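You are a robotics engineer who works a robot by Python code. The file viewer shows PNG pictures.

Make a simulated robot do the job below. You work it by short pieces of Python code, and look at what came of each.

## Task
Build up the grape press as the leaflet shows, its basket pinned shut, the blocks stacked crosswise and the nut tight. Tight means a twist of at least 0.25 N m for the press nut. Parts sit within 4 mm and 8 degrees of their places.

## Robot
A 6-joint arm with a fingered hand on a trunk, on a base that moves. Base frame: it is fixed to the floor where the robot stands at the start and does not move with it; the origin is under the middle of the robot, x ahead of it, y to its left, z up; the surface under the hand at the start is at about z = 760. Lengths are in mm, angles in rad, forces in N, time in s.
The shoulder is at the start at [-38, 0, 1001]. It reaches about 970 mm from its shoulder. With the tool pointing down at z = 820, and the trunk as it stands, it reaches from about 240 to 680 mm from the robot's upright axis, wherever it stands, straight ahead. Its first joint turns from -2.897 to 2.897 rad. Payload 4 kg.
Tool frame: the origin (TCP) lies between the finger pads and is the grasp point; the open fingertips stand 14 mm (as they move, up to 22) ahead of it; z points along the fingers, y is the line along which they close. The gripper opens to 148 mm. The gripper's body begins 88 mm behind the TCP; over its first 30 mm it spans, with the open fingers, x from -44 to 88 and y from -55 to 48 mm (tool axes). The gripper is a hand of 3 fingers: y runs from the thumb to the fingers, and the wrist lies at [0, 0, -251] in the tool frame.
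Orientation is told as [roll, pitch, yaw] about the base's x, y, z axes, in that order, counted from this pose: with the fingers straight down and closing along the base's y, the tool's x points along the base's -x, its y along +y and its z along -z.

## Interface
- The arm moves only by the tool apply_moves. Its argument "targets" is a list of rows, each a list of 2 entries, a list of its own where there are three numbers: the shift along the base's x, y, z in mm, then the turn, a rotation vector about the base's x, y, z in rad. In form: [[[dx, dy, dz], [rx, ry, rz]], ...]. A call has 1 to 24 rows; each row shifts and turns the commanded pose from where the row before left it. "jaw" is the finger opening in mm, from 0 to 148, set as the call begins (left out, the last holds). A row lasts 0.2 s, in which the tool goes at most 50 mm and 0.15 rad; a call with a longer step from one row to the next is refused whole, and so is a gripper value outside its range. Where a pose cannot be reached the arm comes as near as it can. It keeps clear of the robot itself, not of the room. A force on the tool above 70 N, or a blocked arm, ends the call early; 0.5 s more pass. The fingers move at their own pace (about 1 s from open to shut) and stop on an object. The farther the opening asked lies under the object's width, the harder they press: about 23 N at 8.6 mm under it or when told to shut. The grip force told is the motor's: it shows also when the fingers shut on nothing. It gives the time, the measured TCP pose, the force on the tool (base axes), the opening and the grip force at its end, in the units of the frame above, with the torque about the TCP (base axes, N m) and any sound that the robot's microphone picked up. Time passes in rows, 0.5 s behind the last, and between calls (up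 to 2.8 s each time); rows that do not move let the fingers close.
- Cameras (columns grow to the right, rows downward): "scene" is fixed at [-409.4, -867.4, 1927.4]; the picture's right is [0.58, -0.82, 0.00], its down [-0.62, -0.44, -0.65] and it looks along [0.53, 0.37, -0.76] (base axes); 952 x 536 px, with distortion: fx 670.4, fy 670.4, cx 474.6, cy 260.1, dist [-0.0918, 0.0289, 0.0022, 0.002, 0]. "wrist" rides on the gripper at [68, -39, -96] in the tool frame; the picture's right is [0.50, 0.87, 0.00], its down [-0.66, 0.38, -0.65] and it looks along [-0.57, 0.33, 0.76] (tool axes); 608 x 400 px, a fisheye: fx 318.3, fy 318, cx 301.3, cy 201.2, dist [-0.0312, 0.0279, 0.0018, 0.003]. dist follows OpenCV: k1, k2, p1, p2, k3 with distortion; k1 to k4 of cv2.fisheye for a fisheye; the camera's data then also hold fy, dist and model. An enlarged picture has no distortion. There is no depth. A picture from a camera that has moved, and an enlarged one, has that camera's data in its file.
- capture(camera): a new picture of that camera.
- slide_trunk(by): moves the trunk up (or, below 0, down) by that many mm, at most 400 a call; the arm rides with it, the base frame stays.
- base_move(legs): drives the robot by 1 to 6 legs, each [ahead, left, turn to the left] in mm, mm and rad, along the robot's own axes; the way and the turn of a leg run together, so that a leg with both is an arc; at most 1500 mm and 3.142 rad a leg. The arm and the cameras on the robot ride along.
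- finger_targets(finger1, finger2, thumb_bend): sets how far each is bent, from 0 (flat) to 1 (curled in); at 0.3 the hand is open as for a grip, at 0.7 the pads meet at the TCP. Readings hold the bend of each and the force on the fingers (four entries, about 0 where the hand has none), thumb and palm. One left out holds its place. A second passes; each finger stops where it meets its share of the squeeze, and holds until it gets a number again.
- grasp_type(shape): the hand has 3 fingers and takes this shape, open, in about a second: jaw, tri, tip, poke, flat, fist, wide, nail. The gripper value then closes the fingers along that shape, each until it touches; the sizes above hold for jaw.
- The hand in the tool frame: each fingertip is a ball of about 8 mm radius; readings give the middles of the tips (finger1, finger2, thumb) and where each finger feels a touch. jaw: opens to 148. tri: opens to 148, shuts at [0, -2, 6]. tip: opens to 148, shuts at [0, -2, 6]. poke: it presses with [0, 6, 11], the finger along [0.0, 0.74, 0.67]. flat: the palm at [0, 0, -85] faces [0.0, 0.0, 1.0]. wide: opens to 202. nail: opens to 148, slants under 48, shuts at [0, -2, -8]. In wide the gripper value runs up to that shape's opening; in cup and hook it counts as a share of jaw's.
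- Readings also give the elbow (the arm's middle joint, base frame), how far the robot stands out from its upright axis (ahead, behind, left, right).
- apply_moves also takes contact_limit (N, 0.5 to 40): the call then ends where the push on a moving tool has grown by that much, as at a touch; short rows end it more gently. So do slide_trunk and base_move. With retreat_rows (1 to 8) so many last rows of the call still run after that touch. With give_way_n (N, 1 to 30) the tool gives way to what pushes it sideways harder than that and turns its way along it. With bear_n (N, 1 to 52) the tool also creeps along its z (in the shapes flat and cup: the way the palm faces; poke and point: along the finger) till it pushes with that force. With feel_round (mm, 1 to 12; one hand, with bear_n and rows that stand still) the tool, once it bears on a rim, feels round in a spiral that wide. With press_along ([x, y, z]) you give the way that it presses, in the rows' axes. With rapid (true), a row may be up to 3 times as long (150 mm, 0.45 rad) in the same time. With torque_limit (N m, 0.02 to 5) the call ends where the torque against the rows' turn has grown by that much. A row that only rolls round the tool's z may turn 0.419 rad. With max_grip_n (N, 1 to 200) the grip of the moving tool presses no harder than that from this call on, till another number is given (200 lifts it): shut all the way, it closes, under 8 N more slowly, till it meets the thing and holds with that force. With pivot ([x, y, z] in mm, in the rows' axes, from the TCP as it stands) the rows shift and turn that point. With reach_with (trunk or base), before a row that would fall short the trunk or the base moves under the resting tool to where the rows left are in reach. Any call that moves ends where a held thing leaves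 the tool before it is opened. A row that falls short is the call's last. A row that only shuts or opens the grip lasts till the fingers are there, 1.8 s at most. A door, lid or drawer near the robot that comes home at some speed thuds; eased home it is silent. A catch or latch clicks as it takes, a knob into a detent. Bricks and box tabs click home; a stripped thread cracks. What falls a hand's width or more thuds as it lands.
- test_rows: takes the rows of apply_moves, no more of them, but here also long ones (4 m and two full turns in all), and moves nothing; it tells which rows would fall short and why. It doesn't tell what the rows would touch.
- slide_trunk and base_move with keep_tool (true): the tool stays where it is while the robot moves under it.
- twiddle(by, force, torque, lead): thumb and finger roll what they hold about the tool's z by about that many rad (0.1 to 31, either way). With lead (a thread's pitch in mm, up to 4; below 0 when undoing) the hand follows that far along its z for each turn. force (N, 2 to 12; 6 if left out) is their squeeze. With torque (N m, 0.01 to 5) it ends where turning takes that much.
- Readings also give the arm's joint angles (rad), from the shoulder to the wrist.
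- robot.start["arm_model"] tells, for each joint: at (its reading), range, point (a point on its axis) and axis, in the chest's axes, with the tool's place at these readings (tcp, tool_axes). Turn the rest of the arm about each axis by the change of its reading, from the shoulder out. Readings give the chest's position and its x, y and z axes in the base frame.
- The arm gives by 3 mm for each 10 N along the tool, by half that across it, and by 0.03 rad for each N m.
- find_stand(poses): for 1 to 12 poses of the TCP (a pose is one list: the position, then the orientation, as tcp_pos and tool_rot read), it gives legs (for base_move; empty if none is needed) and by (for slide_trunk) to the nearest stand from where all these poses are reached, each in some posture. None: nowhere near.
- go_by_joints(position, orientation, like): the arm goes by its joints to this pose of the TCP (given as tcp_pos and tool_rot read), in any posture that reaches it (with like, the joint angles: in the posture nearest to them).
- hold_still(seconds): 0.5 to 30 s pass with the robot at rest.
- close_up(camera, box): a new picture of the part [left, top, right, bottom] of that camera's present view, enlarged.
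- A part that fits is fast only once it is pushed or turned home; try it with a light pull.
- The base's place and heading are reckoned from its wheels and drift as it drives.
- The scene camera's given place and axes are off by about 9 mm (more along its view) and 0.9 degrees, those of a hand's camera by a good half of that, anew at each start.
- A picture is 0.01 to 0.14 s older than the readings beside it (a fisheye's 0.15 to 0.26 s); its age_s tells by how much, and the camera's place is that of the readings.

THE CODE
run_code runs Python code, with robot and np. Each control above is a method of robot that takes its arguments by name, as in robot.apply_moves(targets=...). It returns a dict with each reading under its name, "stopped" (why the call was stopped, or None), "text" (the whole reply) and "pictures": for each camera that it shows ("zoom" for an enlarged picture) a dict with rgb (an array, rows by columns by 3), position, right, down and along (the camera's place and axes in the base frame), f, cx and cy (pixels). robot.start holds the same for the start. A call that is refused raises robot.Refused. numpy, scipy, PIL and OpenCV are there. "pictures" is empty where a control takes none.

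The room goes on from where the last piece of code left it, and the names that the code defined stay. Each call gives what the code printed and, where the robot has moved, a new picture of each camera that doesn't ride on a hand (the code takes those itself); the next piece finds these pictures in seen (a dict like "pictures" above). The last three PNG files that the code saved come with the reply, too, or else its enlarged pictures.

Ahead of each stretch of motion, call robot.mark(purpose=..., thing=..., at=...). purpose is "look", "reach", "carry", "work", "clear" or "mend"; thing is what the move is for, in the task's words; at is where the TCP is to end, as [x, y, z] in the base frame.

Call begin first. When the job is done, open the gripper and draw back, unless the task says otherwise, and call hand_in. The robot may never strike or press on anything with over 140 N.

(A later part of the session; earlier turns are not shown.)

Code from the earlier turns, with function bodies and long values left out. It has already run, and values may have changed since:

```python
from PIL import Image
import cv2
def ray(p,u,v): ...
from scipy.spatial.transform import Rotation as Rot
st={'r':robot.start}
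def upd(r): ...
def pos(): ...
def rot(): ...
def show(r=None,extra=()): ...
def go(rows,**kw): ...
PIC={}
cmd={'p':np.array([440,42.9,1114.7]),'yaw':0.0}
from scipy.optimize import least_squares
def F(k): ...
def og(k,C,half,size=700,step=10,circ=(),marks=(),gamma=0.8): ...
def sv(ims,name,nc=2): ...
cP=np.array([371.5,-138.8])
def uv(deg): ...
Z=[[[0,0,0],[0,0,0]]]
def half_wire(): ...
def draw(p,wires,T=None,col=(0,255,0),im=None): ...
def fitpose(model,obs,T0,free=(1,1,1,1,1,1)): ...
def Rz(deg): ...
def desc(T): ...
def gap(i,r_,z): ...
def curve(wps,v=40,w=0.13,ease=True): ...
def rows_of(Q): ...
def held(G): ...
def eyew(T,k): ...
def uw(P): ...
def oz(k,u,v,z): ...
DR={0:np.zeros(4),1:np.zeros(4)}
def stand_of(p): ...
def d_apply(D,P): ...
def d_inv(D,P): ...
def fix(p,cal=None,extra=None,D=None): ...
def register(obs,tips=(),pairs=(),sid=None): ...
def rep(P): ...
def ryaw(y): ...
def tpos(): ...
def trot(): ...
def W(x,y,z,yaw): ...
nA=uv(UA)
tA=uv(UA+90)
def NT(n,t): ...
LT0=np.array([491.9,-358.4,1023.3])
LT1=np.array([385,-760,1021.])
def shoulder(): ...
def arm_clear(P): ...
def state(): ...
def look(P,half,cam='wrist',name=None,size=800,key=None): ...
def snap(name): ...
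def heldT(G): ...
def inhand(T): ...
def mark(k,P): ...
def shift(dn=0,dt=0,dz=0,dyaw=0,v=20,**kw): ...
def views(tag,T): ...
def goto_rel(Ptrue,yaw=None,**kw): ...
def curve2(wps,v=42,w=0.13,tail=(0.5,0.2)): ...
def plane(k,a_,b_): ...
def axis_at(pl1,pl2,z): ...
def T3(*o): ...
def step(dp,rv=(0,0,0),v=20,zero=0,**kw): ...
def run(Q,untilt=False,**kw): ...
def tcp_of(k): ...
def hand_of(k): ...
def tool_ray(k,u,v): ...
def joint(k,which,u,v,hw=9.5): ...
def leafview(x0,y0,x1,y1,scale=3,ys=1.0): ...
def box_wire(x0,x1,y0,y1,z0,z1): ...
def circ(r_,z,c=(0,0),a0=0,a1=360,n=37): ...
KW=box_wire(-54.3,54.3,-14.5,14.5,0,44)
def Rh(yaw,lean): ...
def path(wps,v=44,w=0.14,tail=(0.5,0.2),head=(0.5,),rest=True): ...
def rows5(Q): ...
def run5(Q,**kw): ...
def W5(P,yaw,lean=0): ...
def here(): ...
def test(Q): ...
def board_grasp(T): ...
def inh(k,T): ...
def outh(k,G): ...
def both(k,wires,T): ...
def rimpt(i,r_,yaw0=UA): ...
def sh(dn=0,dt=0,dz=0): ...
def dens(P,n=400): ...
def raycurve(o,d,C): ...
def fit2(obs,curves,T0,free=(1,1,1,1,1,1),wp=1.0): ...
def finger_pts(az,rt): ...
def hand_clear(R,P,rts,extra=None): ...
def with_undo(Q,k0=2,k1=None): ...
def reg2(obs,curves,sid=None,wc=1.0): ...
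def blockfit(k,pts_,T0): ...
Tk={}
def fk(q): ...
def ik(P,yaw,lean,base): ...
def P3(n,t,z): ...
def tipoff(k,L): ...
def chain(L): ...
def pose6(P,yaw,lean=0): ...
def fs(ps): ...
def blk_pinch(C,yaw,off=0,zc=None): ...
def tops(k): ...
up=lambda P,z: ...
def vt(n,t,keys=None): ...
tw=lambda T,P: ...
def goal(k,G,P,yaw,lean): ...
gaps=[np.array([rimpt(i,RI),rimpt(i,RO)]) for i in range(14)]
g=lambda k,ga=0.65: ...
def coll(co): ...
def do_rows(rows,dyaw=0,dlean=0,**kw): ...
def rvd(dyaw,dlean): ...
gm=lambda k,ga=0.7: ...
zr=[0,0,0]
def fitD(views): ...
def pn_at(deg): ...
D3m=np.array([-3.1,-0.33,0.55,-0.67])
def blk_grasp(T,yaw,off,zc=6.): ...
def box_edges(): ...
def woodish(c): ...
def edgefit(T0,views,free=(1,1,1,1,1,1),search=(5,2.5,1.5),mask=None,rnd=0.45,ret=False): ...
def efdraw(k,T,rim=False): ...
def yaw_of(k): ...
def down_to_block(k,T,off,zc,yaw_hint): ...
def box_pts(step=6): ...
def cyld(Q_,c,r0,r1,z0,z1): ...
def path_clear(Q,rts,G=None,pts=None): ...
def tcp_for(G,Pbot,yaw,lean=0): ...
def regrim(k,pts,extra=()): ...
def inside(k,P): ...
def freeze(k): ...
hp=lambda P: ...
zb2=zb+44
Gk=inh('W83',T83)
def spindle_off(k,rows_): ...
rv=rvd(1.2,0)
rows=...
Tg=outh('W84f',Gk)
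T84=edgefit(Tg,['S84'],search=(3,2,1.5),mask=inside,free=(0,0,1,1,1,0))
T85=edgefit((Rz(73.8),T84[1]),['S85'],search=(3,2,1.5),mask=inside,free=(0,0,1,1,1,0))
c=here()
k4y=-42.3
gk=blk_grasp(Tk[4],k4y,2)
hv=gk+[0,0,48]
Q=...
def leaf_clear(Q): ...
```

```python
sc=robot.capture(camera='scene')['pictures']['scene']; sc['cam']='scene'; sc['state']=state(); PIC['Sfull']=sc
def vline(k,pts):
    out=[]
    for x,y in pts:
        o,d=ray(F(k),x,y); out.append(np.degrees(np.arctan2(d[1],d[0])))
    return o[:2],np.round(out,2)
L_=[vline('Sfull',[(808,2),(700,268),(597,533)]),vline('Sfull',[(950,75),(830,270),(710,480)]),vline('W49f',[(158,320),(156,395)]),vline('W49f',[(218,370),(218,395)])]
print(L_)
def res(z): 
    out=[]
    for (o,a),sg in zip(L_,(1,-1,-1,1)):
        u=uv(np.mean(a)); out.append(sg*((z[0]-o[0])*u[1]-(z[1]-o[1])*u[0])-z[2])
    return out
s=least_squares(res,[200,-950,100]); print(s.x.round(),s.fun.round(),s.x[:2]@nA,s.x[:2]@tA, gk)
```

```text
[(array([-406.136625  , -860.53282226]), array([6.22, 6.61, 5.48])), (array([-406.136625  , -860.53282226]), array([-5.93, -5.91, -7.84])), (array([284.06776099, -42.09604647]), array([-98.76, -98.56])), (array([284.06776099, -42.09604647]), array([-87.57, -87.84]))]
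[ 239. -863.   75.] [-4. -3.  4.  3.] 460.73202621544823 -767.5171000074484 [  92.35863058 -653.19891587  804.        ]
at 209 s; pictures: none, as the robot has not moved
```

```python
robot.mark(purpose='reach',thing='fourth block',at=[float(v) for v in rep(gk)])
r=run5(Q); show(extra=('fingertips',))
snap('W86f'); Cb=np.r_[Tk[4][1][:2],785]
look(Cb,85,key='W86')
Ta=edgefit(Tk[4],['W86'],search=(10,5,2,1.5)); desc(Ta)
Gp=inh('W86',Ta); print('top centre in hand',(Gp[0]@[0,0,44]+Gp[1]).round(1),Rot.from_matrix(Gp[0]).as_euler('ZYX',degrees=True).round(1))
look(np.r_[cP+NT(10,0),895],100,cam='scene',key='S86',size=800)
TF2=edgefit((Rz(73.8),np.r_[cP+NT(38.4,0.3),zb2-0.5]),['S86'],search=(3,2,1.5),mask=inside,free=(0,0,1,1,1,0)); desc(TF2); print(uw(TF2[1]))
A=efdraw('S86',TF2)
sv([draw(PIC['W86'],KW,Ta),A],'a.png'); print(hand_of('W86')[1],tpos(),yaw_of('W86'))
Image.fromarray(PIC['W86f']['rgb']).resize((1216,800),Image.LANCZOS).save('w.png')
```

```text
t 214.0 stop None pos [97.2, -655.7, 852.7] rot deg [  0.2  -0.1 -42.4] F [-0.6, -0.9, -0.4] M [0.0, -0.02, 0.0] gap 146.9 gf 0.1
   fingertips [[71.7, 40.9, 6.4], [-71.3, 40.7, 6.5], [0.1, -82.4, 5.0]]
   > joints allow a turn about the tool's z of: [5.236, -0.524]
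n {'W86': 102} med res 0.05 inl 102
  at [ 107.  -628.8  762.2] ZYX deg [-42.42   0.15  -0.99]
top centre in hand [ 6.  28.5 47.9] [179.4  -0.4 178.7]
n {'S86': 14} med res 0.01 inl 14
  at [ 413.3 -133.1  879.2] ZYX deg [74.3  0.   0. ]
[38.73504738 16.63388934]
[  92.24801951 -653.2641754   853.9807764 ] [  89.96134619 -652.4649071   853.25      ] [  0.28934735  -0.19902948 -43.035382  ]
at 214 s; pictures: scene, a.png, w.png
```

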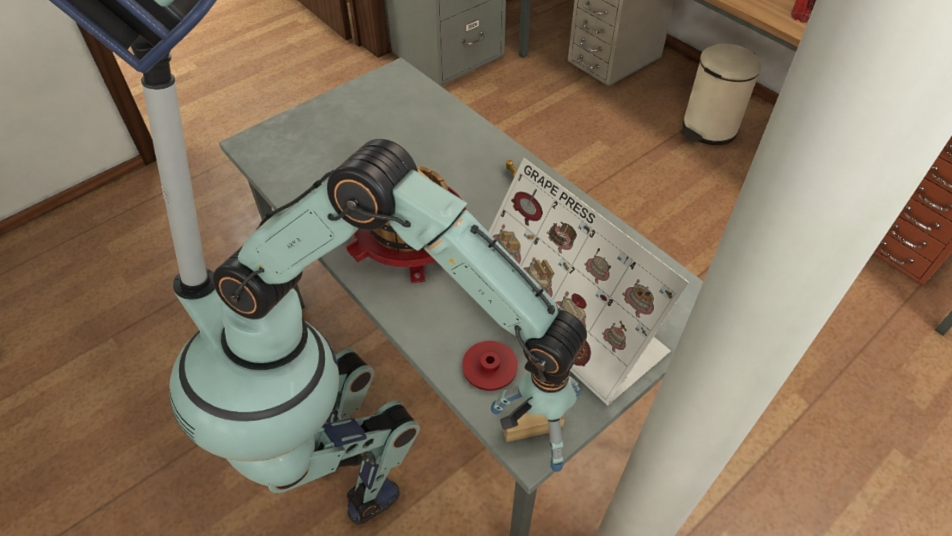

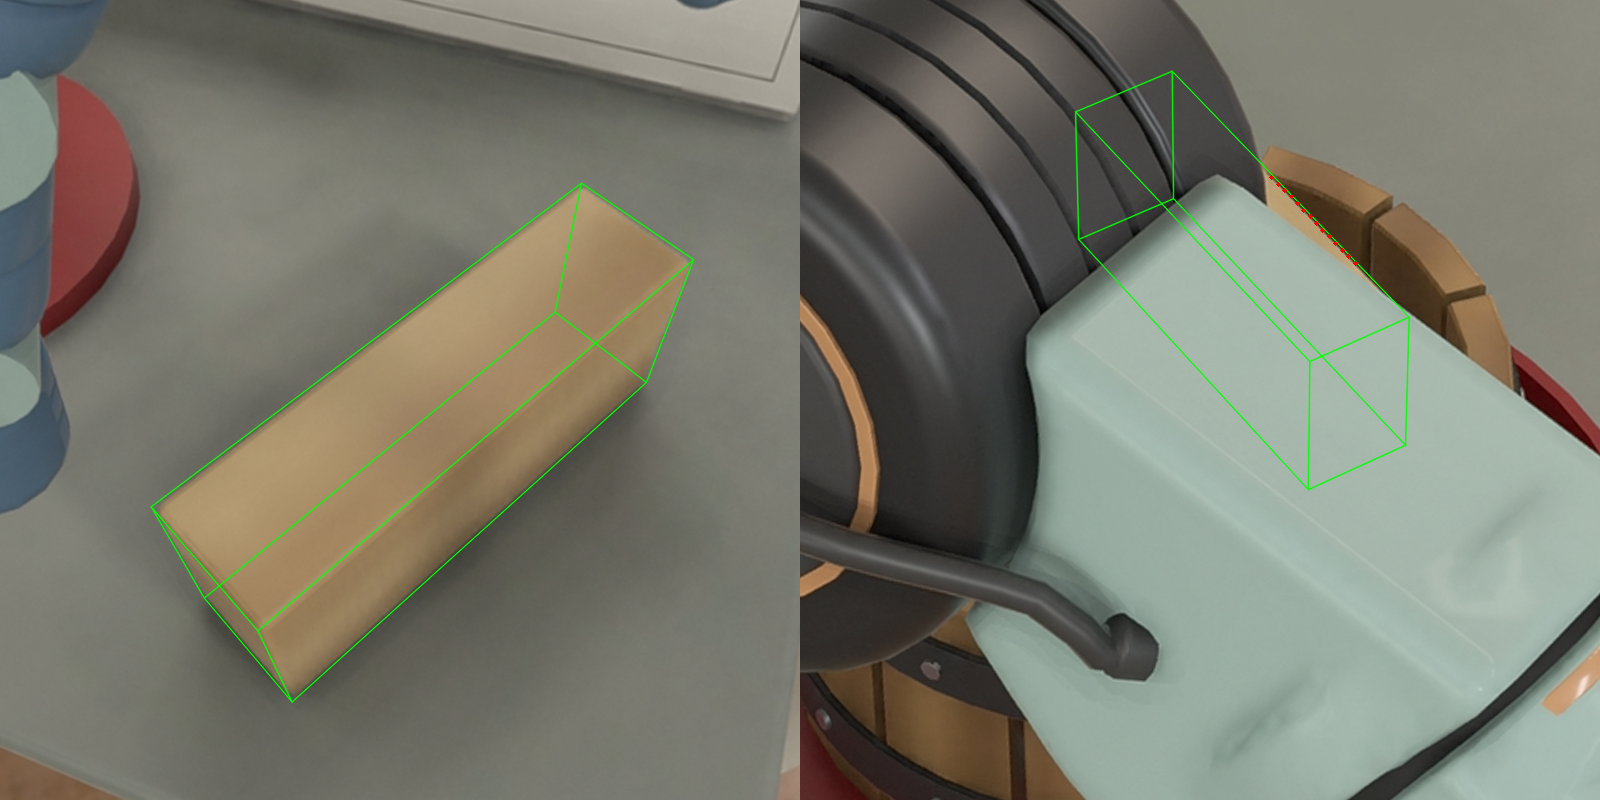

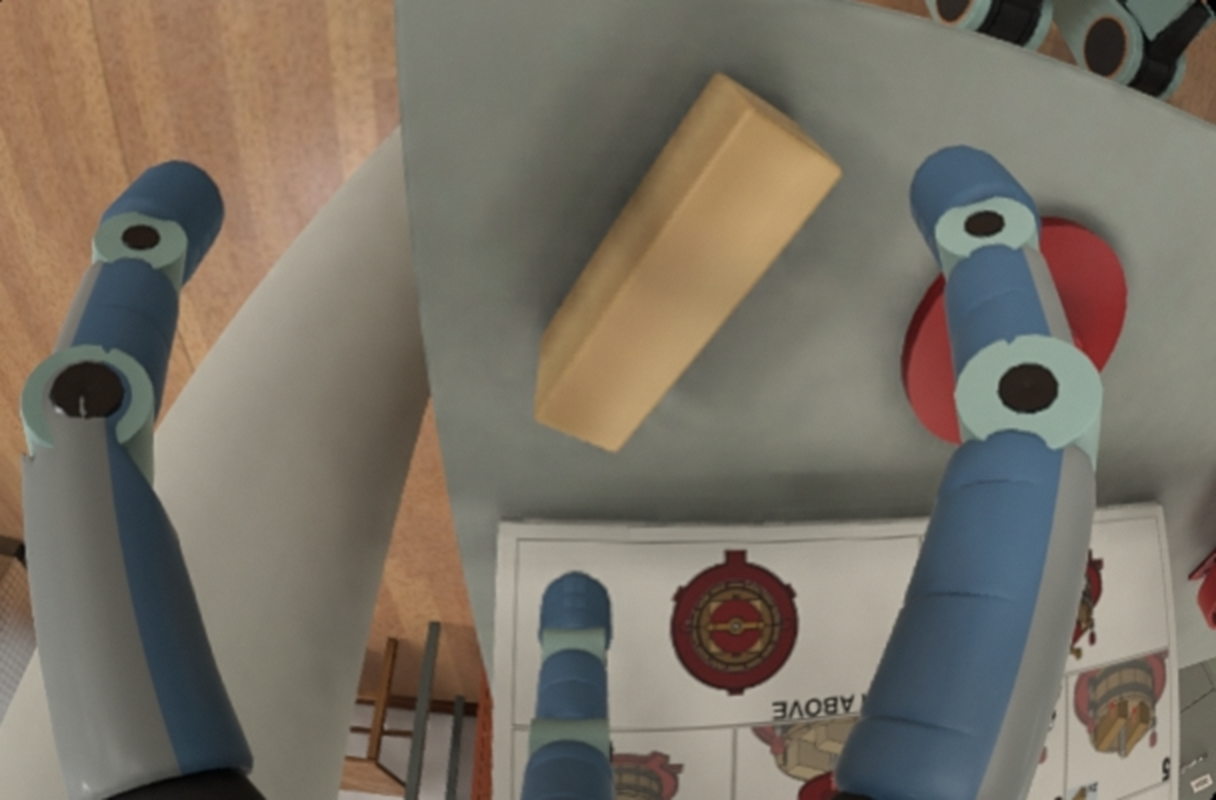

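```python
cmd['p']=pos().copy()
Q=down_to_block('W86',Ta,2,6.5,k4y)
r=run5(Q); show(extra=('finger forces',))
look(Cb+[-6,0,8],85,key='W87'); T87=edgefit(Ta,['W87'],search=(6,3,1.5)); desc(T87); Gp=inh('W87',T87); tc=Gp[0]@[0,0,44]+Gp[1]; print('top centre in hand',tc.round(1),Rot.from_matrix(Gp[0]).as_euler('ZYX',degrees=True).round(1))
assert abs(tc[0])<3.5 and 29<tc[1]<39 and -4<tc[2]<2.5
r=upd(robot.finger_targets(finger1=0.5,finger2=0.5)); show(extra=('finger forces','fingertips'))
look(Cb+[-6,0,8],85,key='W88'); Tq=outh('W88',(Gp[0],Gp[1]-[0,4,0])); T88=edgefit(Tq,['W88'],search=(5,3,1.5)); Gp=inh('W88',T88); print('top centre in hand',(Gp[0]@[0,0,44]+Gp[1]).round(1),Rot.from_matrix(Gp[0]).as_euler('ZYX',degrees=True).round(1))
sv([efdraw('W88',T88)],'a.png',1)
Gk=(Gp[0],Gp[1]*[0,1,1]+[1.0,0,0])
yN=-105.5; PNb=np.r_[cP+NT(-37.8,0),zb2]
hv=tcp_for(Gk,PNb+[0,0,27],yN); print(hv,uw(hv))
c=here()
Q=path([W5(c+[0,0,45],-44,0),W5(np.r_[cP+NT(-118,-450),925],-58,0),W5(np.r_[cP+NT(-85,-220),1000],-85,0),W5(np.r_[cP+NT(-70,-60),998],-101,0),W5(hv+[*NT(-1,-6),18],yN+0.5,0),W5(hv,yN,0)],v=42,head=(0.4,0.7),tail=(0.6,0.3,0.15)); print(len(Q)); test(Q); path_clear(Q,(69,69,82),Gk); leaf_clear(Q)
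```

```text
move [ -7.6  -0.2 -48.3] turn 0.61
t 215.6 stop None pos [91.7, -658.4, 803.6] rot deg [  0.2  -0.2 -41.7] F [0.5, 0.0, -0.1] M [-0.02, 0.0, 0.0] gap 146.9 gf 0.0
   finger forces [0.0, 0.0, 0.1, 0.0, 0.0, 0.0]
   > joints allow a turn about the tool's z of: [5.411, -0.524]
n {'W87': 97} med res 0.07 inl 97
  at [ 105.4 -627.1  761.7] ZYX deg [-42.24   0.29  -0.73]
top centre in hand [ 0.6 34.  -0.5] [179.8  -0.4 179.1]
t 216.6 stop None pos [91.7, -658.4, 803.7] rot deg [  0.2  -0.2 -41.7] F [-0.7, -0.2, 0.2] M [0.07, 0.01, 0.0] gap 114.0 gf 5.4
   finger forces [5.3, 5.5, 0.0, 0.1, 0.0, 0.0]
   fingertips [[60.0, 32.1, 9.4], [-60.8, 32.4, 9.2], [-0.4, -81.4, 5.6]]
   > mean force: [-0.01, 0.01, 0.01]
   > touch: [[55.4, 32.4, 8.3], [-55.0, 32.8, 7.4], -]
n {'W88': 83} med res 0.05 inl 83
top centre in hand [ 1.1 30.2 -0.3] [179.8  -0.3 179.2]
[ 306.3631995  -121.77370871  950.37741745] [-67.31788302  -1.        ]
22
would fall short: row 13, 14, 15, 16, 17, 18 (row 13: the arm would meet the robot's body; short by 36.0 mm and 0.07 rad; another posture of the arm reaches the last pose; with reach_with the robot looks for a place from which the rows are in reach)
{'held-sp': 15, 'held-pin': 24, 'held-wall': 8}
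leaflet 83
at 217 s; pictures: scene, a.png
```

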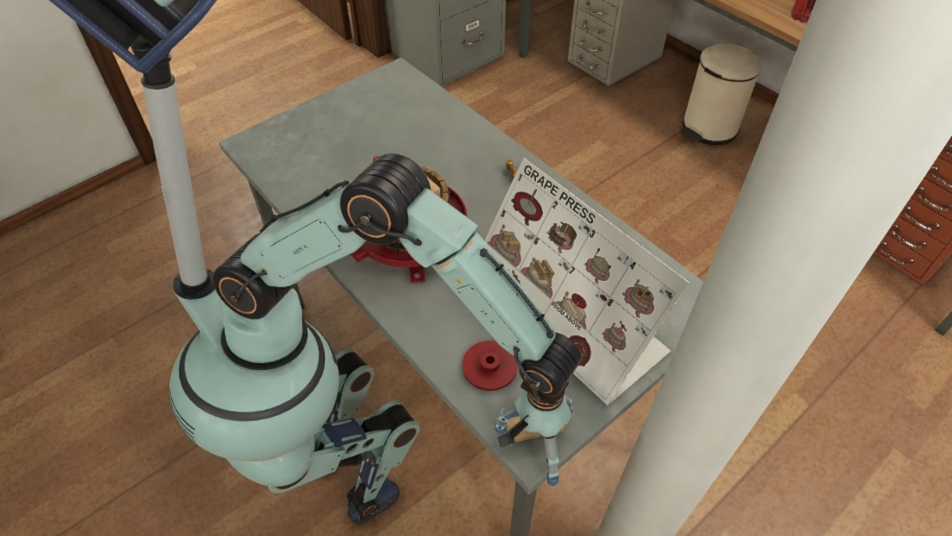

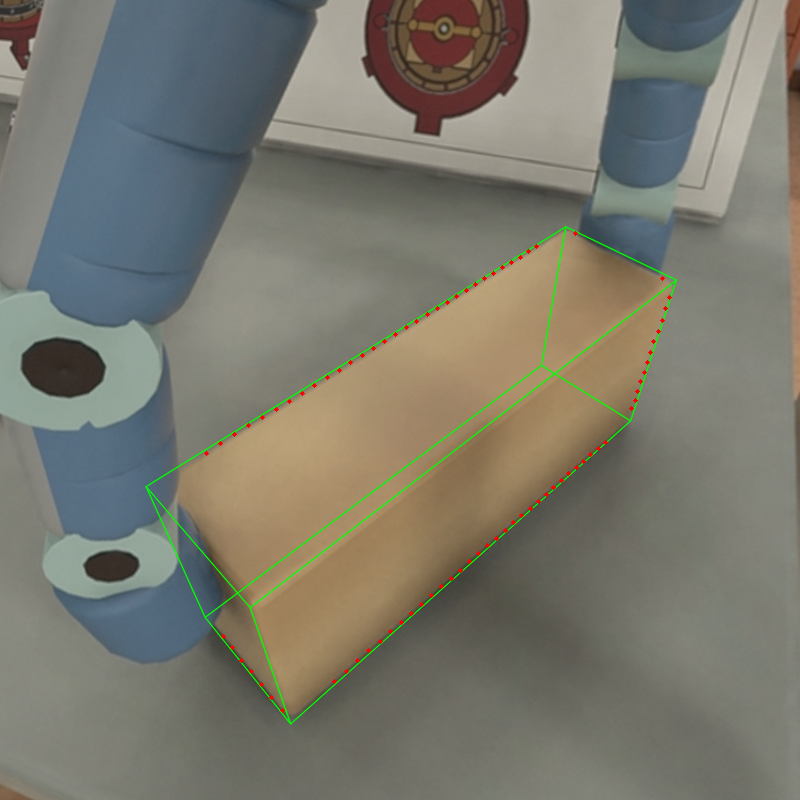

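```python
def mkq(n1,n2,n3,z2,z3):
    return path([W5(c+[0,0,45],-44,0),W5(np.r_[cP+NT(n1,-450),915],-58,0),W5(np.r_[cP+NT(n2,-225),z2],-82,0),W5(np.r_[cP+NT(n3,-95),z3],-98,0),W5(hv+[*NT(-1,-12),14],yN+1,0),W5(hv,yN,0)],v=42,head=(0.4,0.7),tail=(0.6,0.3,0.15))
for a in [(-105,-55,-50,985,992),(-100,-45,-45,985,995),(-100,-45,-55,975,990),(-100,-35,-40,985,995),(-105,-60,-68,950,965)]:
    Q=mkq(*a); print(a,len(Q)); test(Q); path_clear(Q,(69,69,82),Gk); leaf_clear(Q)
```

```text
(-105, -55, -50, 985, 992) 21
every row is in reach
{'held-pin': 11, 'f1-sp': 14, 'held-sp': 11, 'held-wall': 8}
leaflet 83
(-100, -45, -45, 985, 995) 22
every row is in reach
{'held-pin': 11, 'f1-sp': 13, 'held-sp': 7, 'held-wall': 8}
leaflet 83
(-100, -45, -55, 975, 990) 21
every row is in reach
{'held-pin': 10, 'f1-sp': 17, 'held-sp': 14, 'held-wall': 8}
leaflet 83
(-100, -35, -40, 985, 995) 22
every row is in reach
{'held-pin': 11, 'f1-sp': 10, 'held-sp': 4, 'held-wall': 8}
leaflet 83
(-105, -60, -68, 950, 965) 21
every row is in reach
{'held-pin': 9, 'held-wall': 8, 'f1-sp': 23, 'held-sp': 15}
leaflet 83
at 217 s; pictures: scene
```

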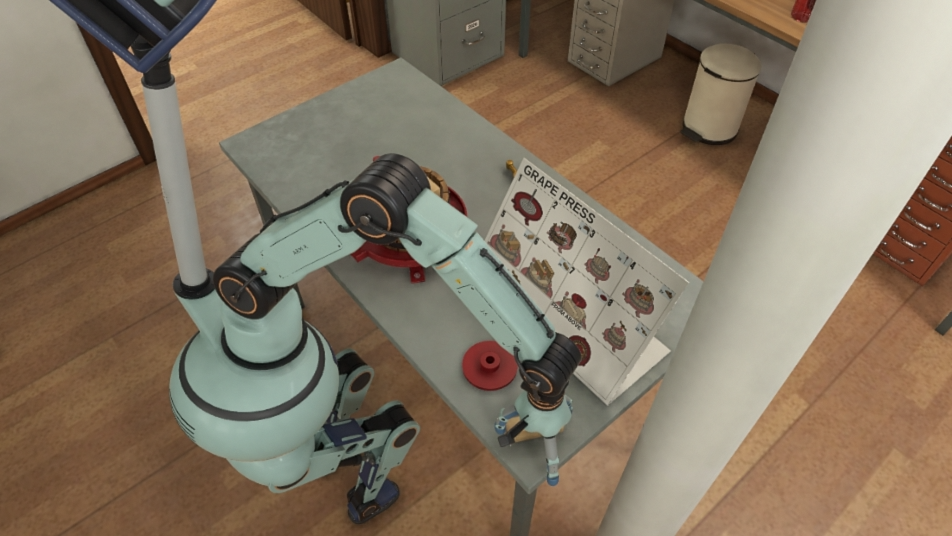

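```python
def mkq(n1,n2,n3,z2,z3):
    return path([W5(c+[0,0,45],-44,0),W5(np.r_[cP+NT(n1,-450),915],-58,0),W5(np.r_[cP+NT(n2,-225),z2],-85,0),W5(np.r_[cP+NT(n3,-75),z3],-102,0),W5(hv+[*NT(-1,-10),16],yN+0.5,0),W5(hv,yN,0)],v=42,head=(0.4,0.7),tail=(0.6,0.3,0.15))
Q=mkq(-100,-50,-63,990,994); tx=robot.test_rows(targets=rows5(Q))['text'].split('\n')[0]; print(len(Q),tx); path_clear(Q,(69,69,82),Gk)
assert tx.startswith('every')
robot.mark(purpose='carry',thing='fourth block',at=[float(v) for v in rep(tcp_for(Gk,PNb,yN))])
r=run5(Q); show(extra=('finger forces',))
snap('W89f'); Tg=outh('W89f',Gk); desc(Tg); print(uw(Tg[1]))
look(np.r_[cP+NT(-15,0),905],105,key='W89',size=1000); look(np.r_[cP+NT(-15,0),920],115,cam='scene',key='S89',size=1000)
T89=edgefit(Tg,['W89'],search=(5,3,1.5)); desc(T89)
TF2=(Rz(73.8),np.r_[cP+NT(38.5,0.3),zb2-0.5])
sv([draw(PIC['W89'],gaps,None,im=draw(PIC['W89'],KW,TF2,im=efdraw('W89',T89)))],'a.png',1); sv([draw(PIC['S89'],KW,TF2,im=both('S89',KW,T89))],'b.png',1)
```

```text
22 every row is in reach
{'held-pin': 17, 'f1-sp': 21, 'held-sp': 15, 'held-wall': 8}
t 221.1 stop None pos [310.0, -122.0, 949.3] rot deg [  -0.1    0.  -105.6] F [-0.1, 0.3, -0.9] M [0.01, 0.03, 0.01] gap 114.1 gf 5.0
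   finger forces [5.6, 5.5, 0.0, 0.0, 0.0, 0.0]
   > touch: [[54.4, 31.8, 7.2], [-55.2, 33.3, 6.6], -]
   > joints allow a turn about the tool's z of: [2.618, -3.316]
  at [ 338.  -129.5  907.2] ZYX deg [-106.01    0.28   -0.93]
[-34.77375926   0.02233144]
n {'W89': 83} med res 0.15 inl 77
  at [ 338.8 -127.6  907.3] ZYX deg [-106.57   -0.43   -0.16]
at 221 s; pictures: scene, a.png, b.png
```

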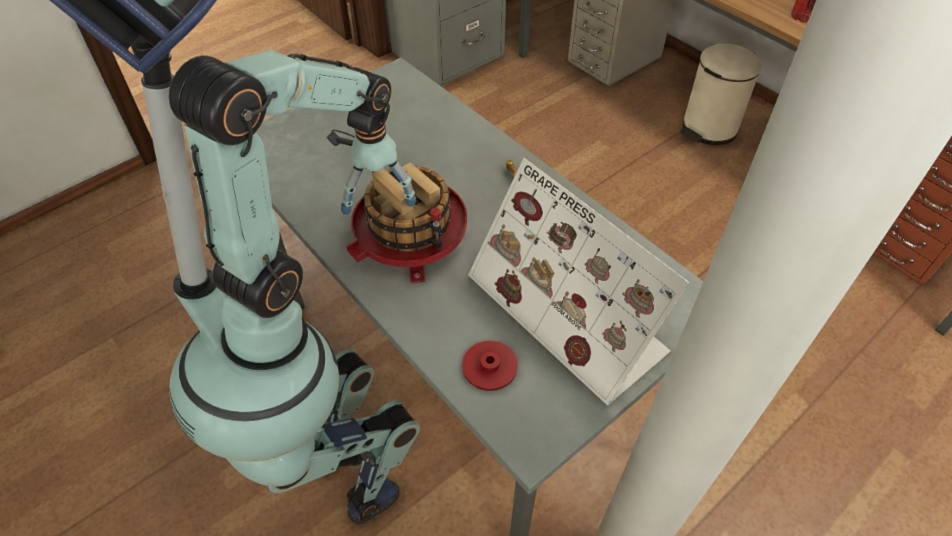

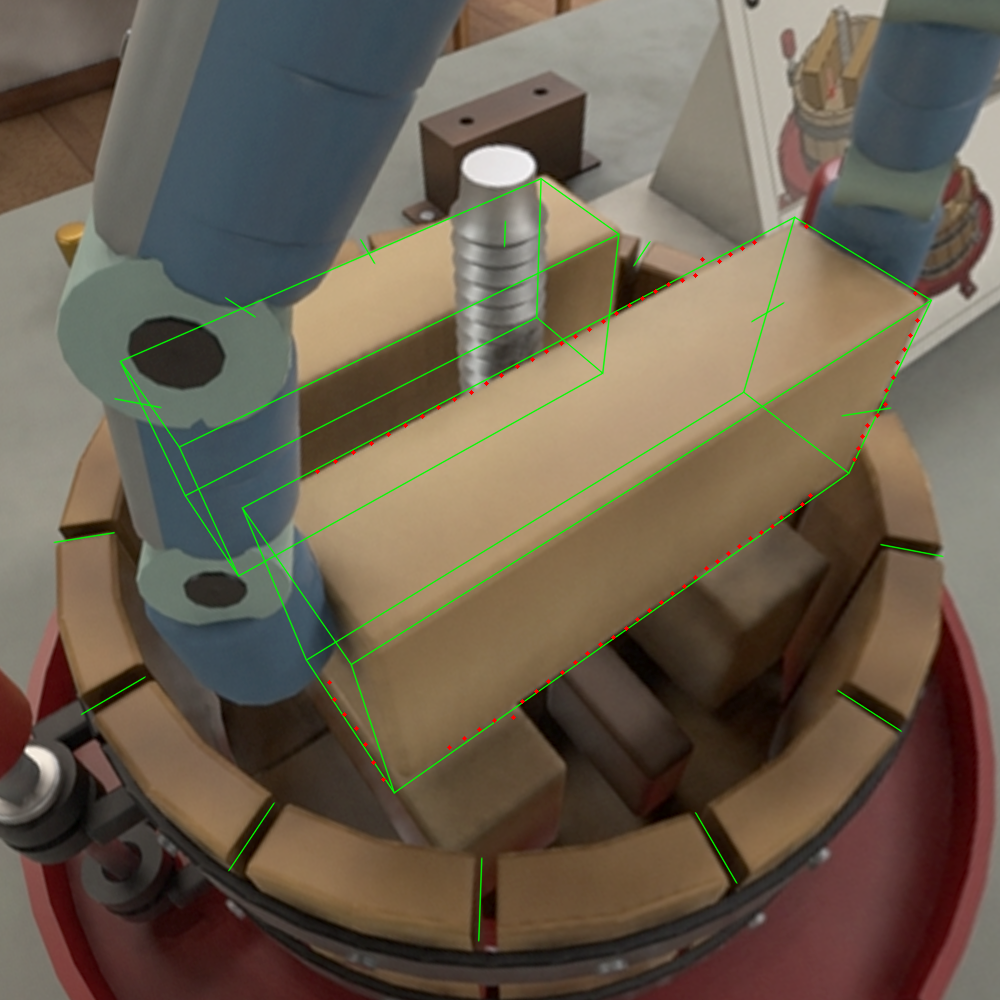

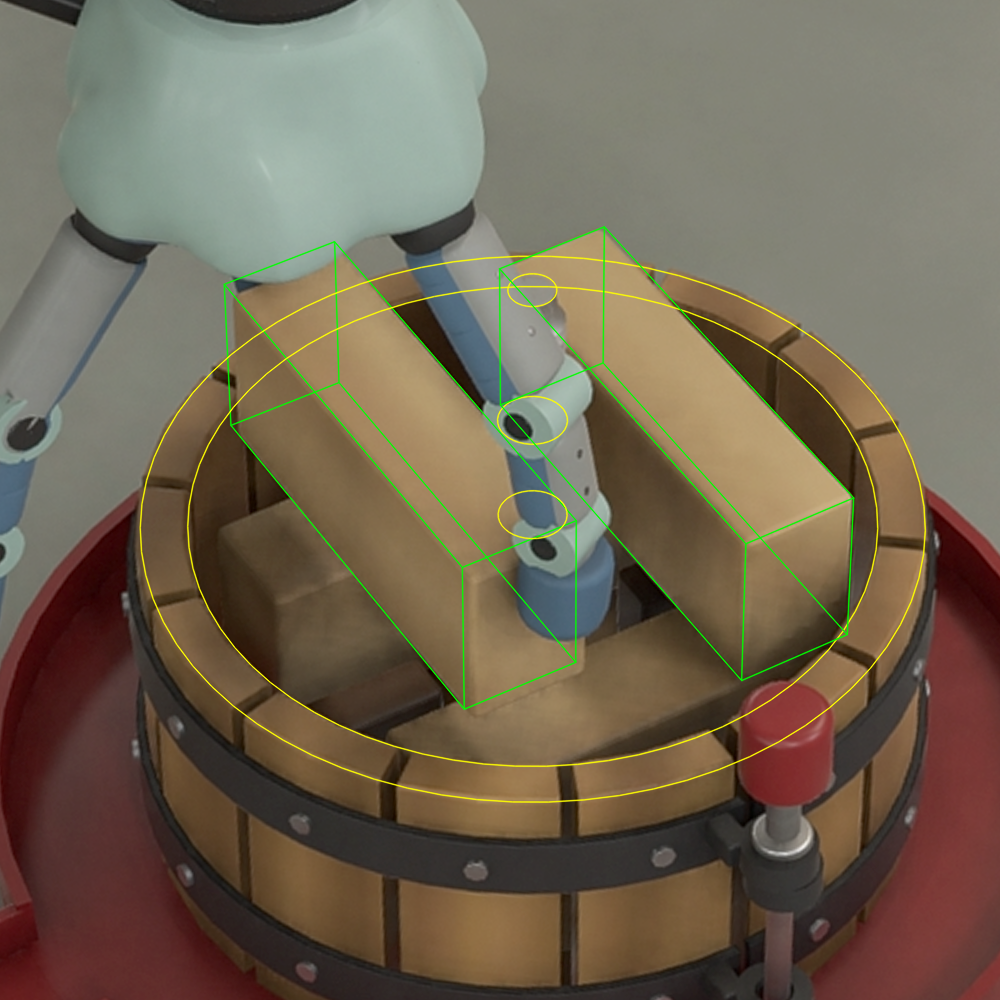

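```python
Gk=inh('W89',T89)
regrim('W89',[(489,854),(279,797),(148,670),(117,527),(701,810),(839,690),(883,545),(634,260)],[('spt','W89',499,164)]); freeze('W89')
spindle_off('W89',[(215,452,547),(280,456,544),(340,459,541)])
Tw=outh('W89',Gk); desc(Tw); print(uw(Tw[1]))
T89=edgefit(Tw,['W89','S89'],search=(4,2,1.5)); desc(T89); print(uw(T89[1]))
Gk=inh('W89',T89); print('top centre in hand',(Gk[0]@[0,0,44]+Gk[1]).round(1),Rot.from_matrix(Gk[0]).as_euler('ZYX',degrees=True).round(1))
A=efdraw('S89',T89)
TF2=edgefit(TF2,['S89'],search=(3,2,1.5),mask=inside,free=(0,0,1,1,1,0)); desc(TF2); print(uw(TF2[1]))
sv([A],'a.png',1)
```

```text
drift [-2.41  0.52 -0.16 -0.56] pts [0.6 0.3 0.4 0.2 0.3 0.8 0.9 1.  0.8] curves []
W89 lateral dir (n,t) [0.6 0.8] [(962, -0.63), (949, -0.6), (935, -0.48)]
  at [ 339.2 -126.9  906.6] ZYX deg [-106.47   -0.43   -0.16]
[-34.33868883   2.84579903]
n {'W89': 83, 'S89': 80} med res 0.17 inl 140
  at [ 338.9 -129.2  905.1] ZYX deg [-106.05    0.53   -1.52]
[-33.97257031   0.55540731]
top centre in hand [ 0.3 31.3  1.1] [179.9  -0.5 178.6]
n {'S89': 71} med res 0.20 inl 48
  at [ 409.  -148.4  879.2] ZYX deg [74.28  0.    0.  ]
[38.6734449   0.72051875]
at 221 s; pictures: a.png
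```

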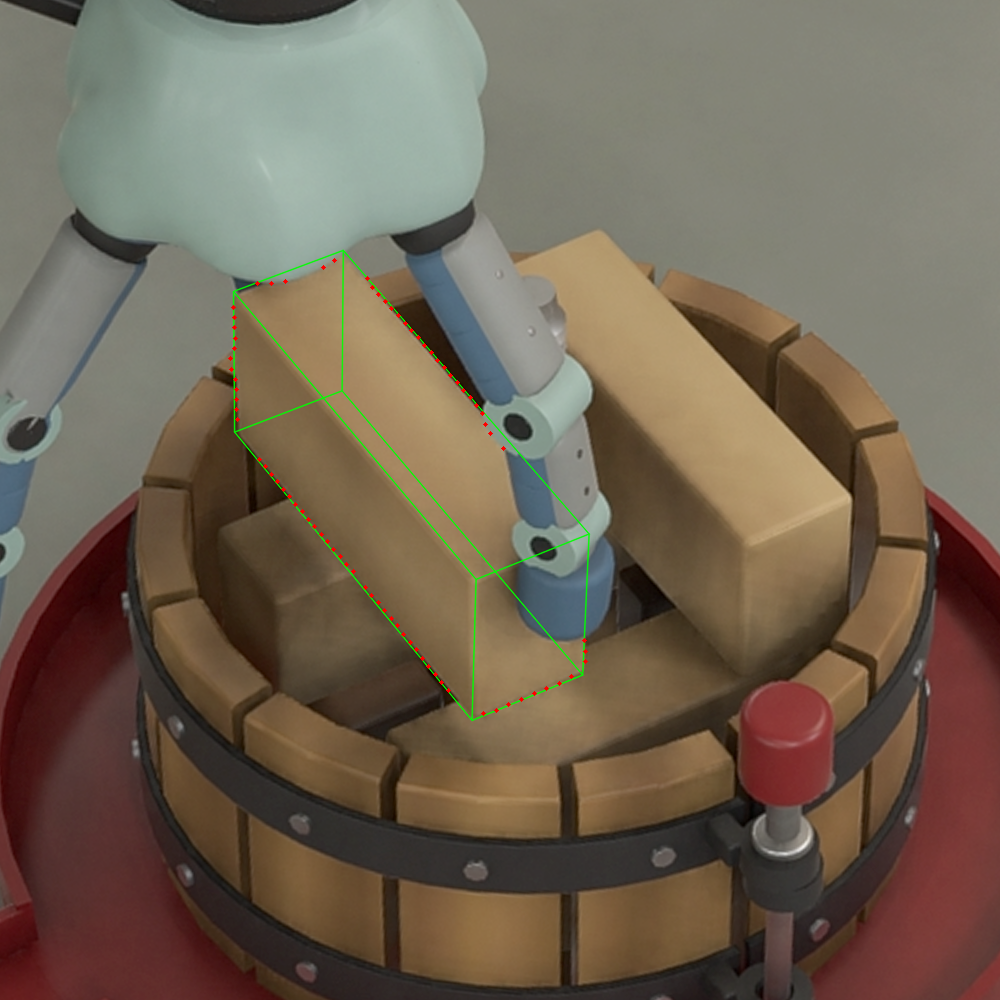

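```python
rv=rvd(0.5,0)
rows=[[sh(-2.1,-0.7,-1.0).tolist(),(rv*0.6).tolist()],[sh(-1.3,-0.4,-2.0).tolist(),(rv*0.4).tolist()]]+[[[0,0,-4.5],zr]]*3+[[[0,0,-3.5],zr]]+[[[0,0,-2.],zr]]*4+Z*2
r=do_rows(rows,0.5,0,contact_limit=4); show(extra=('finger forces',))
snap('W90f'); Tg=outh('W90f',Gk); desc(Tg); print(uw(Tg[1]))
look(np.r_[cP+NT(-20,0),895],105,key='W90',size=900); look(np.r_[cP+NT(-15,0),905],105,cam='scene',key='S90',size=900)
T90=edgefit((Tg[0],np.r_[Tg[1][:2],879.2]),['S90'],search=(3,2,1.5),mask=inside,free=(0,1,1,1,1,0)); desc(T90); print(uw(T90[1]))
sv([draw(PIC['W90'],gaps,None,im=draw(PIC['W90'],KW,Tg)),efdraw('S90',T90)],'a.png')
```

```text
t 223.8 stop stopped in row 11: the force on the tool changed by as much as was asked; the commanded pose now lies on the row's line, as far along as the tool got pos [307.4, -122.6, 923.0] rot deg [   0.2   -0.2 -105.1] F [-0.5, 0.5, 1.3] M [0.05, -0.01, 0.01] gap 114.1 gf 5.7
   finger forces [5.7, 5.7, 0.0, 0.0, 0.0, 0.1]
   > touch: [[55.1, 32.3, 6.4], [-54.8, 33.0, 8.0], -]
   > joints allow a turn about the tool's z of: [2.618, -3.316]
   > stopped in row 11: the force on the tool changed by as much as was asked; the commanded pose now lies on the row's line, as far along as the tool got
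  at [ 336.5 -129.7  879.9] ZYX deg [-105.5     0.26   -1.12]
[-36.17701827  -0.56334483]
n {'S90': 59} med res 0.11 inl 53
  at [ 336.7 -128.9  879.2] ZYX deg [-105.68    0.17   -1.46]
[-36.12859972   0.21979796]
at 224 s; pictures: scene, a.png
```

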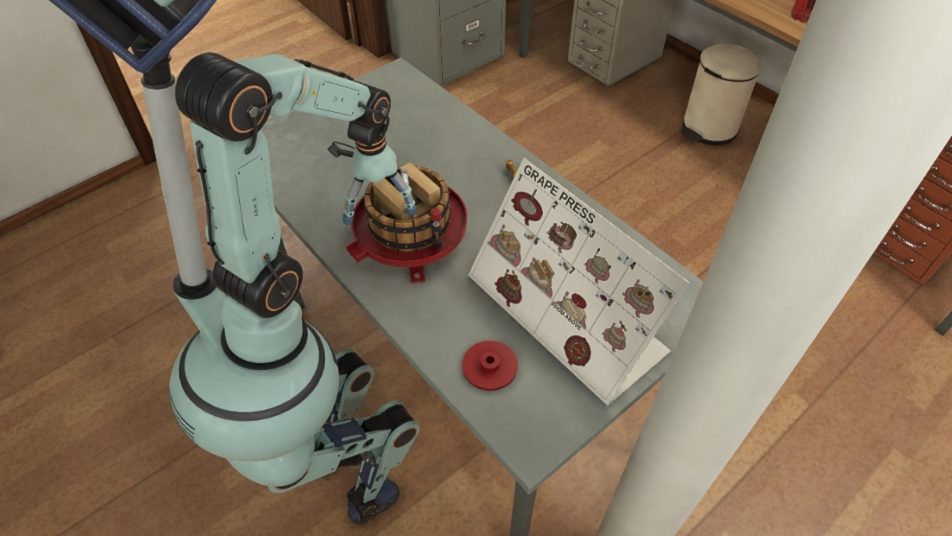

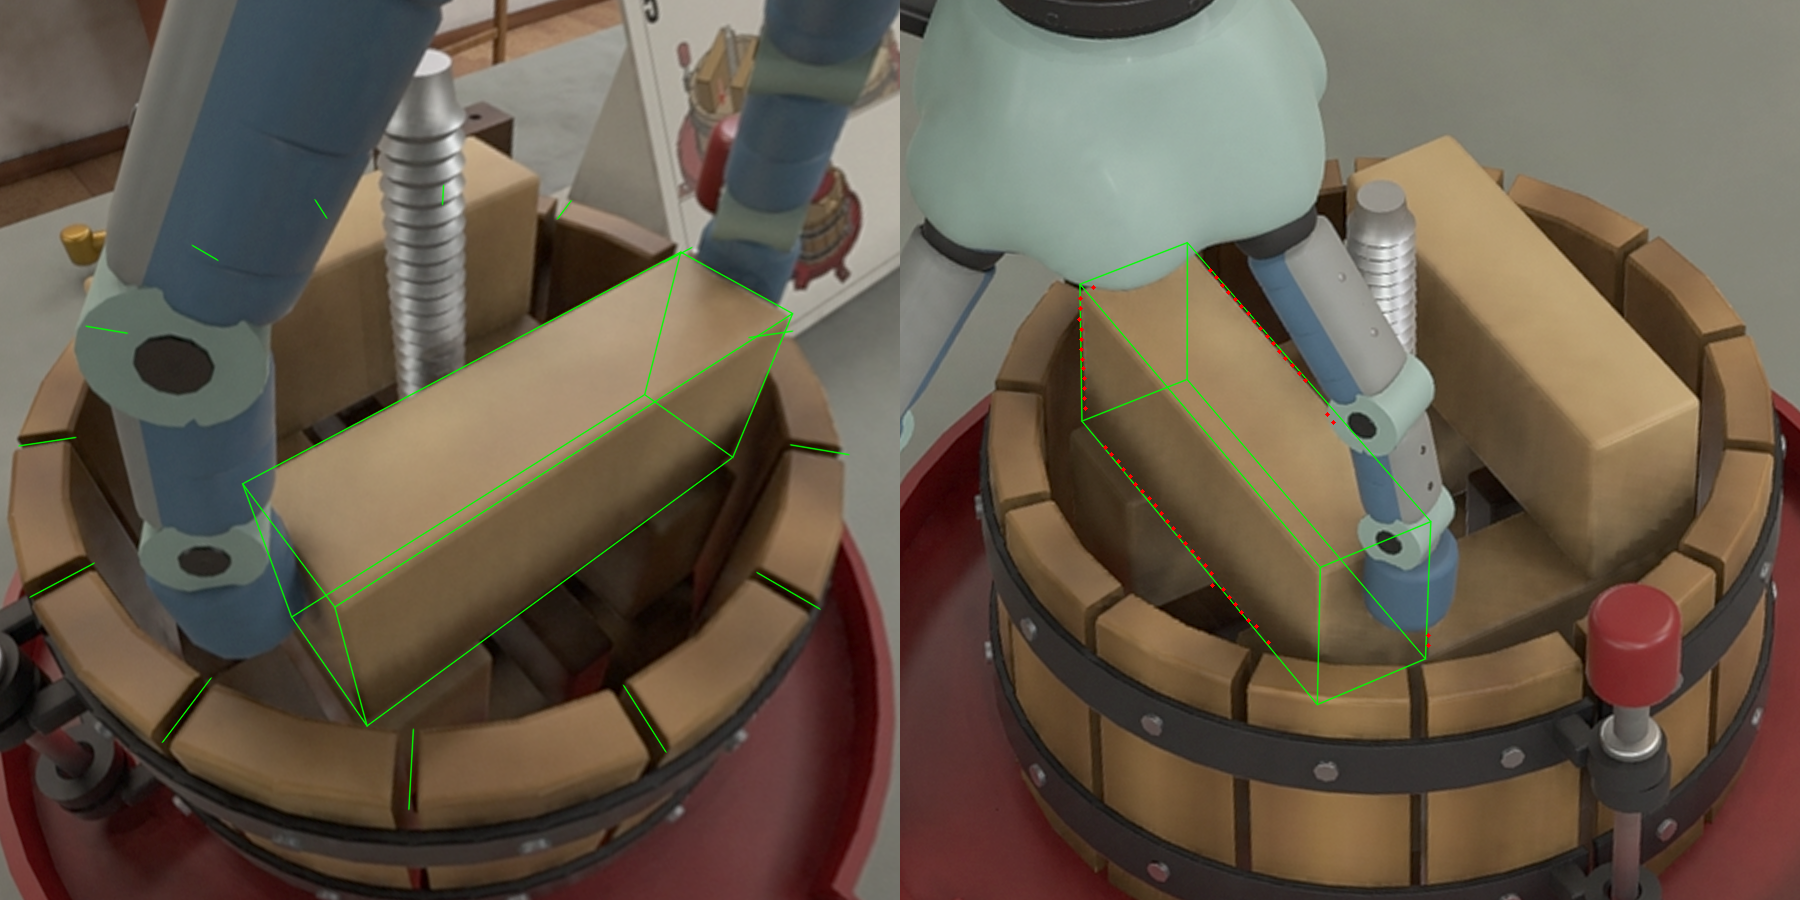

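```python
rows=[[sh(-0.3,0,1.6).tolist(),zr],[sh(-1.3,0,0.2).tolist(),zr],[sh(-1.1,0,-0.3).tolist(),zr],[[0,0,-1.0],zr],[[0,0,-0.7],zr]]+Z
r=do_rows(rows,contact_limit=5); show(extra=('finger forces',))
look(np.r_[cP+NT(-15,0),905],105,cam='scene',key='S91',size=900)
T91=edgefit((T90[0],T90[1]+[*NT(-2.5,0),0]),['S91'],search=(3,2,1.5),mask=inside,free=(0,1,1,1,1,0)); desc(T91); print(uw(T91[1]),uw(T91[0]@[0,0,44]+T91[1]))
sv([efdraw('S91',T91)],'a.png',1)
```

```text
t 225.1 stop None pos [304.0, -123.0, 923.8] rot deg [   0.2   -0.2 -105.1] F [-0.1, 0.2, 0.5] M [0.06, 0.01, 0.03] gap 114.3 gf 5.4
   finger forces [5.8, 5.4, 0.0, 0.0, 0.1, 0.0]
   > touch: [[55.3, 32.0, 7.4], [-55.3, 33.0, 6.6], -]
   > joints allow a turn about the tool's z of: [2.618, -3.316]
n {'S91': 59} med res 0.12 inl 52
  at [ 334.5 -128.7  879.2] ZYX deg [-105.92    0.17   -1.45]
[-38.33368279  -0.15283873] [-37.20991143  -0.28426648]
at 225 s; pictures: scene, a.png
```

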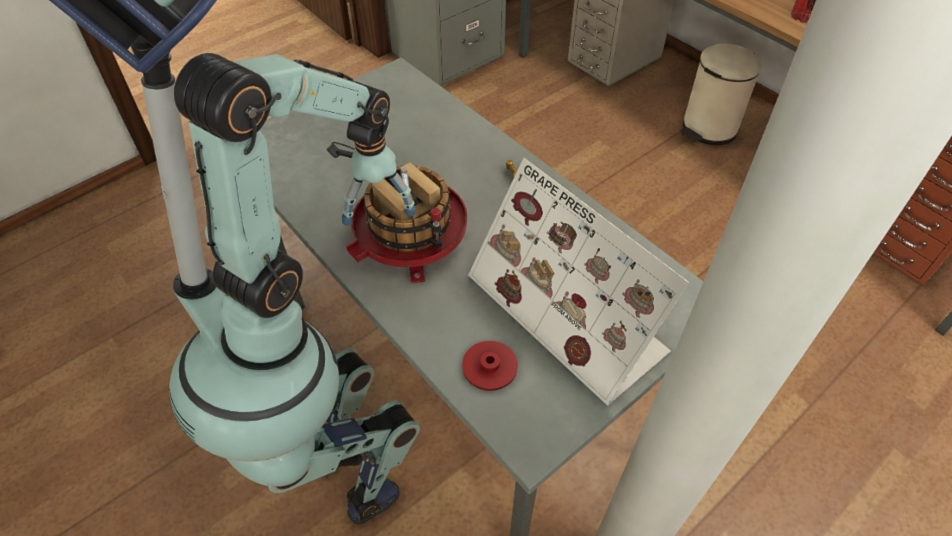

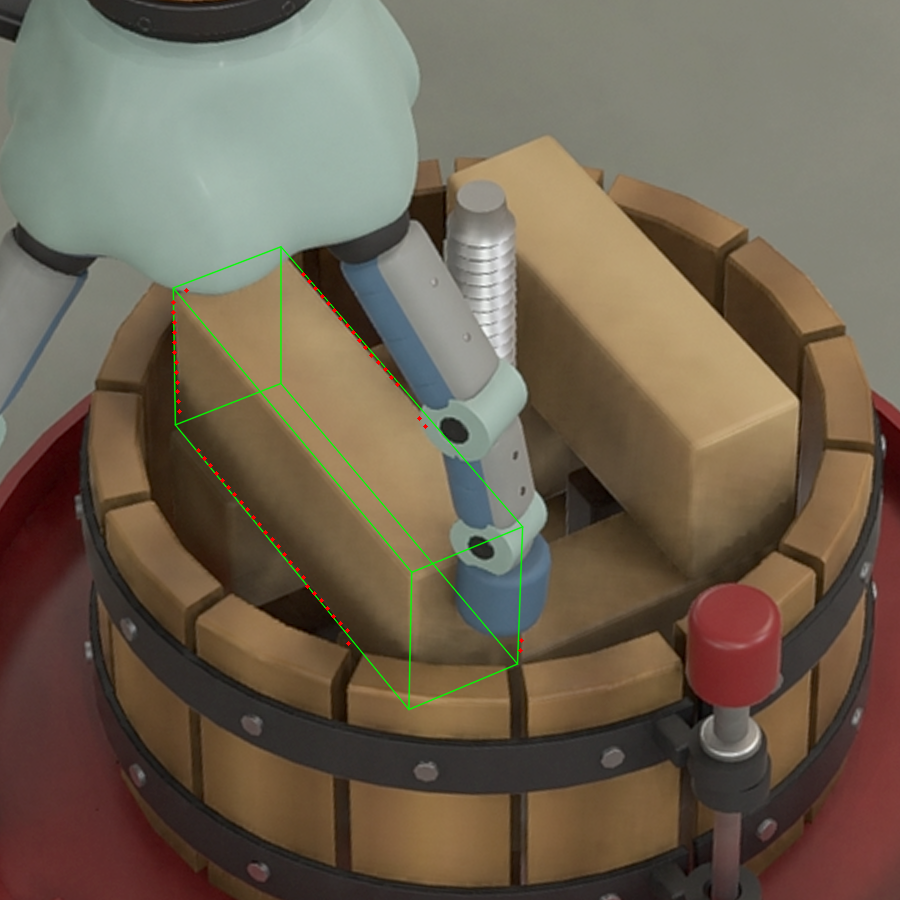

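```python
show(extra=('bend','finger forces','fingertips','joint angles'))
print(st['r']['text'])
p=snap('c0')
Image.fromarray(cv2.resize(gm('c0'),None,fx=2,fy=2,interpolation=cv2.INTER_CUBIC)).save('a.png')
s=look([*cP,900],150,cam='scene',key='c0s',size=800)
Image.fromarray(gm('c0s',0.85)).save('b.png')
```

```text
t 225.1 stop None pos [304.0, -123.0, 923.8] rot deg [   0.2   -0.2 -105.1] F [-0.1, 0.2, 0.5] M [0.06, 0.01, 0.03] gap 114.3 gf 5.4
   bend [0.37, 0.37, 0.32]
   finger forces [5.8, 5.4, 0.0, 0.0, 0.1, 0.0]
   fingertips [[60.8, 32.5, 9.4], [-61.3, 32.8, 9.4], [-0.4, -81.4, 5.6]]
   joint angles [-0.293, -0.187, 0.0, 2.293, -0.082, 0.845, 0.346]
   > touch: [[55.3, 32.0, 7.4], [-55.3, 33.0, 6.6], -]
   > joints allow a turn about the tool's z of: [2.618, -3.316]
time: 225.1
tcp_pos: [304.0, -123.0, 923.8]
tool_rot: [0.004, -0.004, -1.834]
contact_force: [-0.1, 0.2, 0.5]
moment: [0.06, 0.01, 0.03]
finger_gap: 114.3
finger_force: 5.4
shape: fingers
bend: [0.37, 0.37, 0.32]
finger forces: [5.8, 5.4, 0.0, 0.0, 0.1, 0.0]
fingertips: [[60.8, 32.5, 9.4], [-61.3, 32.8, 9.4], [-0.4, -81.4, 5.6]]
touch: [[55.3, 32.0, 7.4], [-55.3, 33.0, 6.6], -]
joint angles: [-0.293, -0.187, 0.0, 2.293, -0.082, 0.845, 0.346]
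elbow: [18.8, -137.4, 1371.0]
joints allow a turn about the tool's z of: [2.618, -3.316]
trunk travel left (down, up): [-150.0, 167.0]
robot x, y, heading: [16.8, -132.3, -0.253]
stands out: [331.0, 316.0, 352.0, 260.0]
chest position: [-47.7, -113.3, 1006.1]
chest axes: [[0.9476, -0.2522, -0.1961], [0.2572, 0.9663, 0.0], [0.1895, -0.0504, 0.9806]]
at 225 s; pictures: a.png, b.png
```

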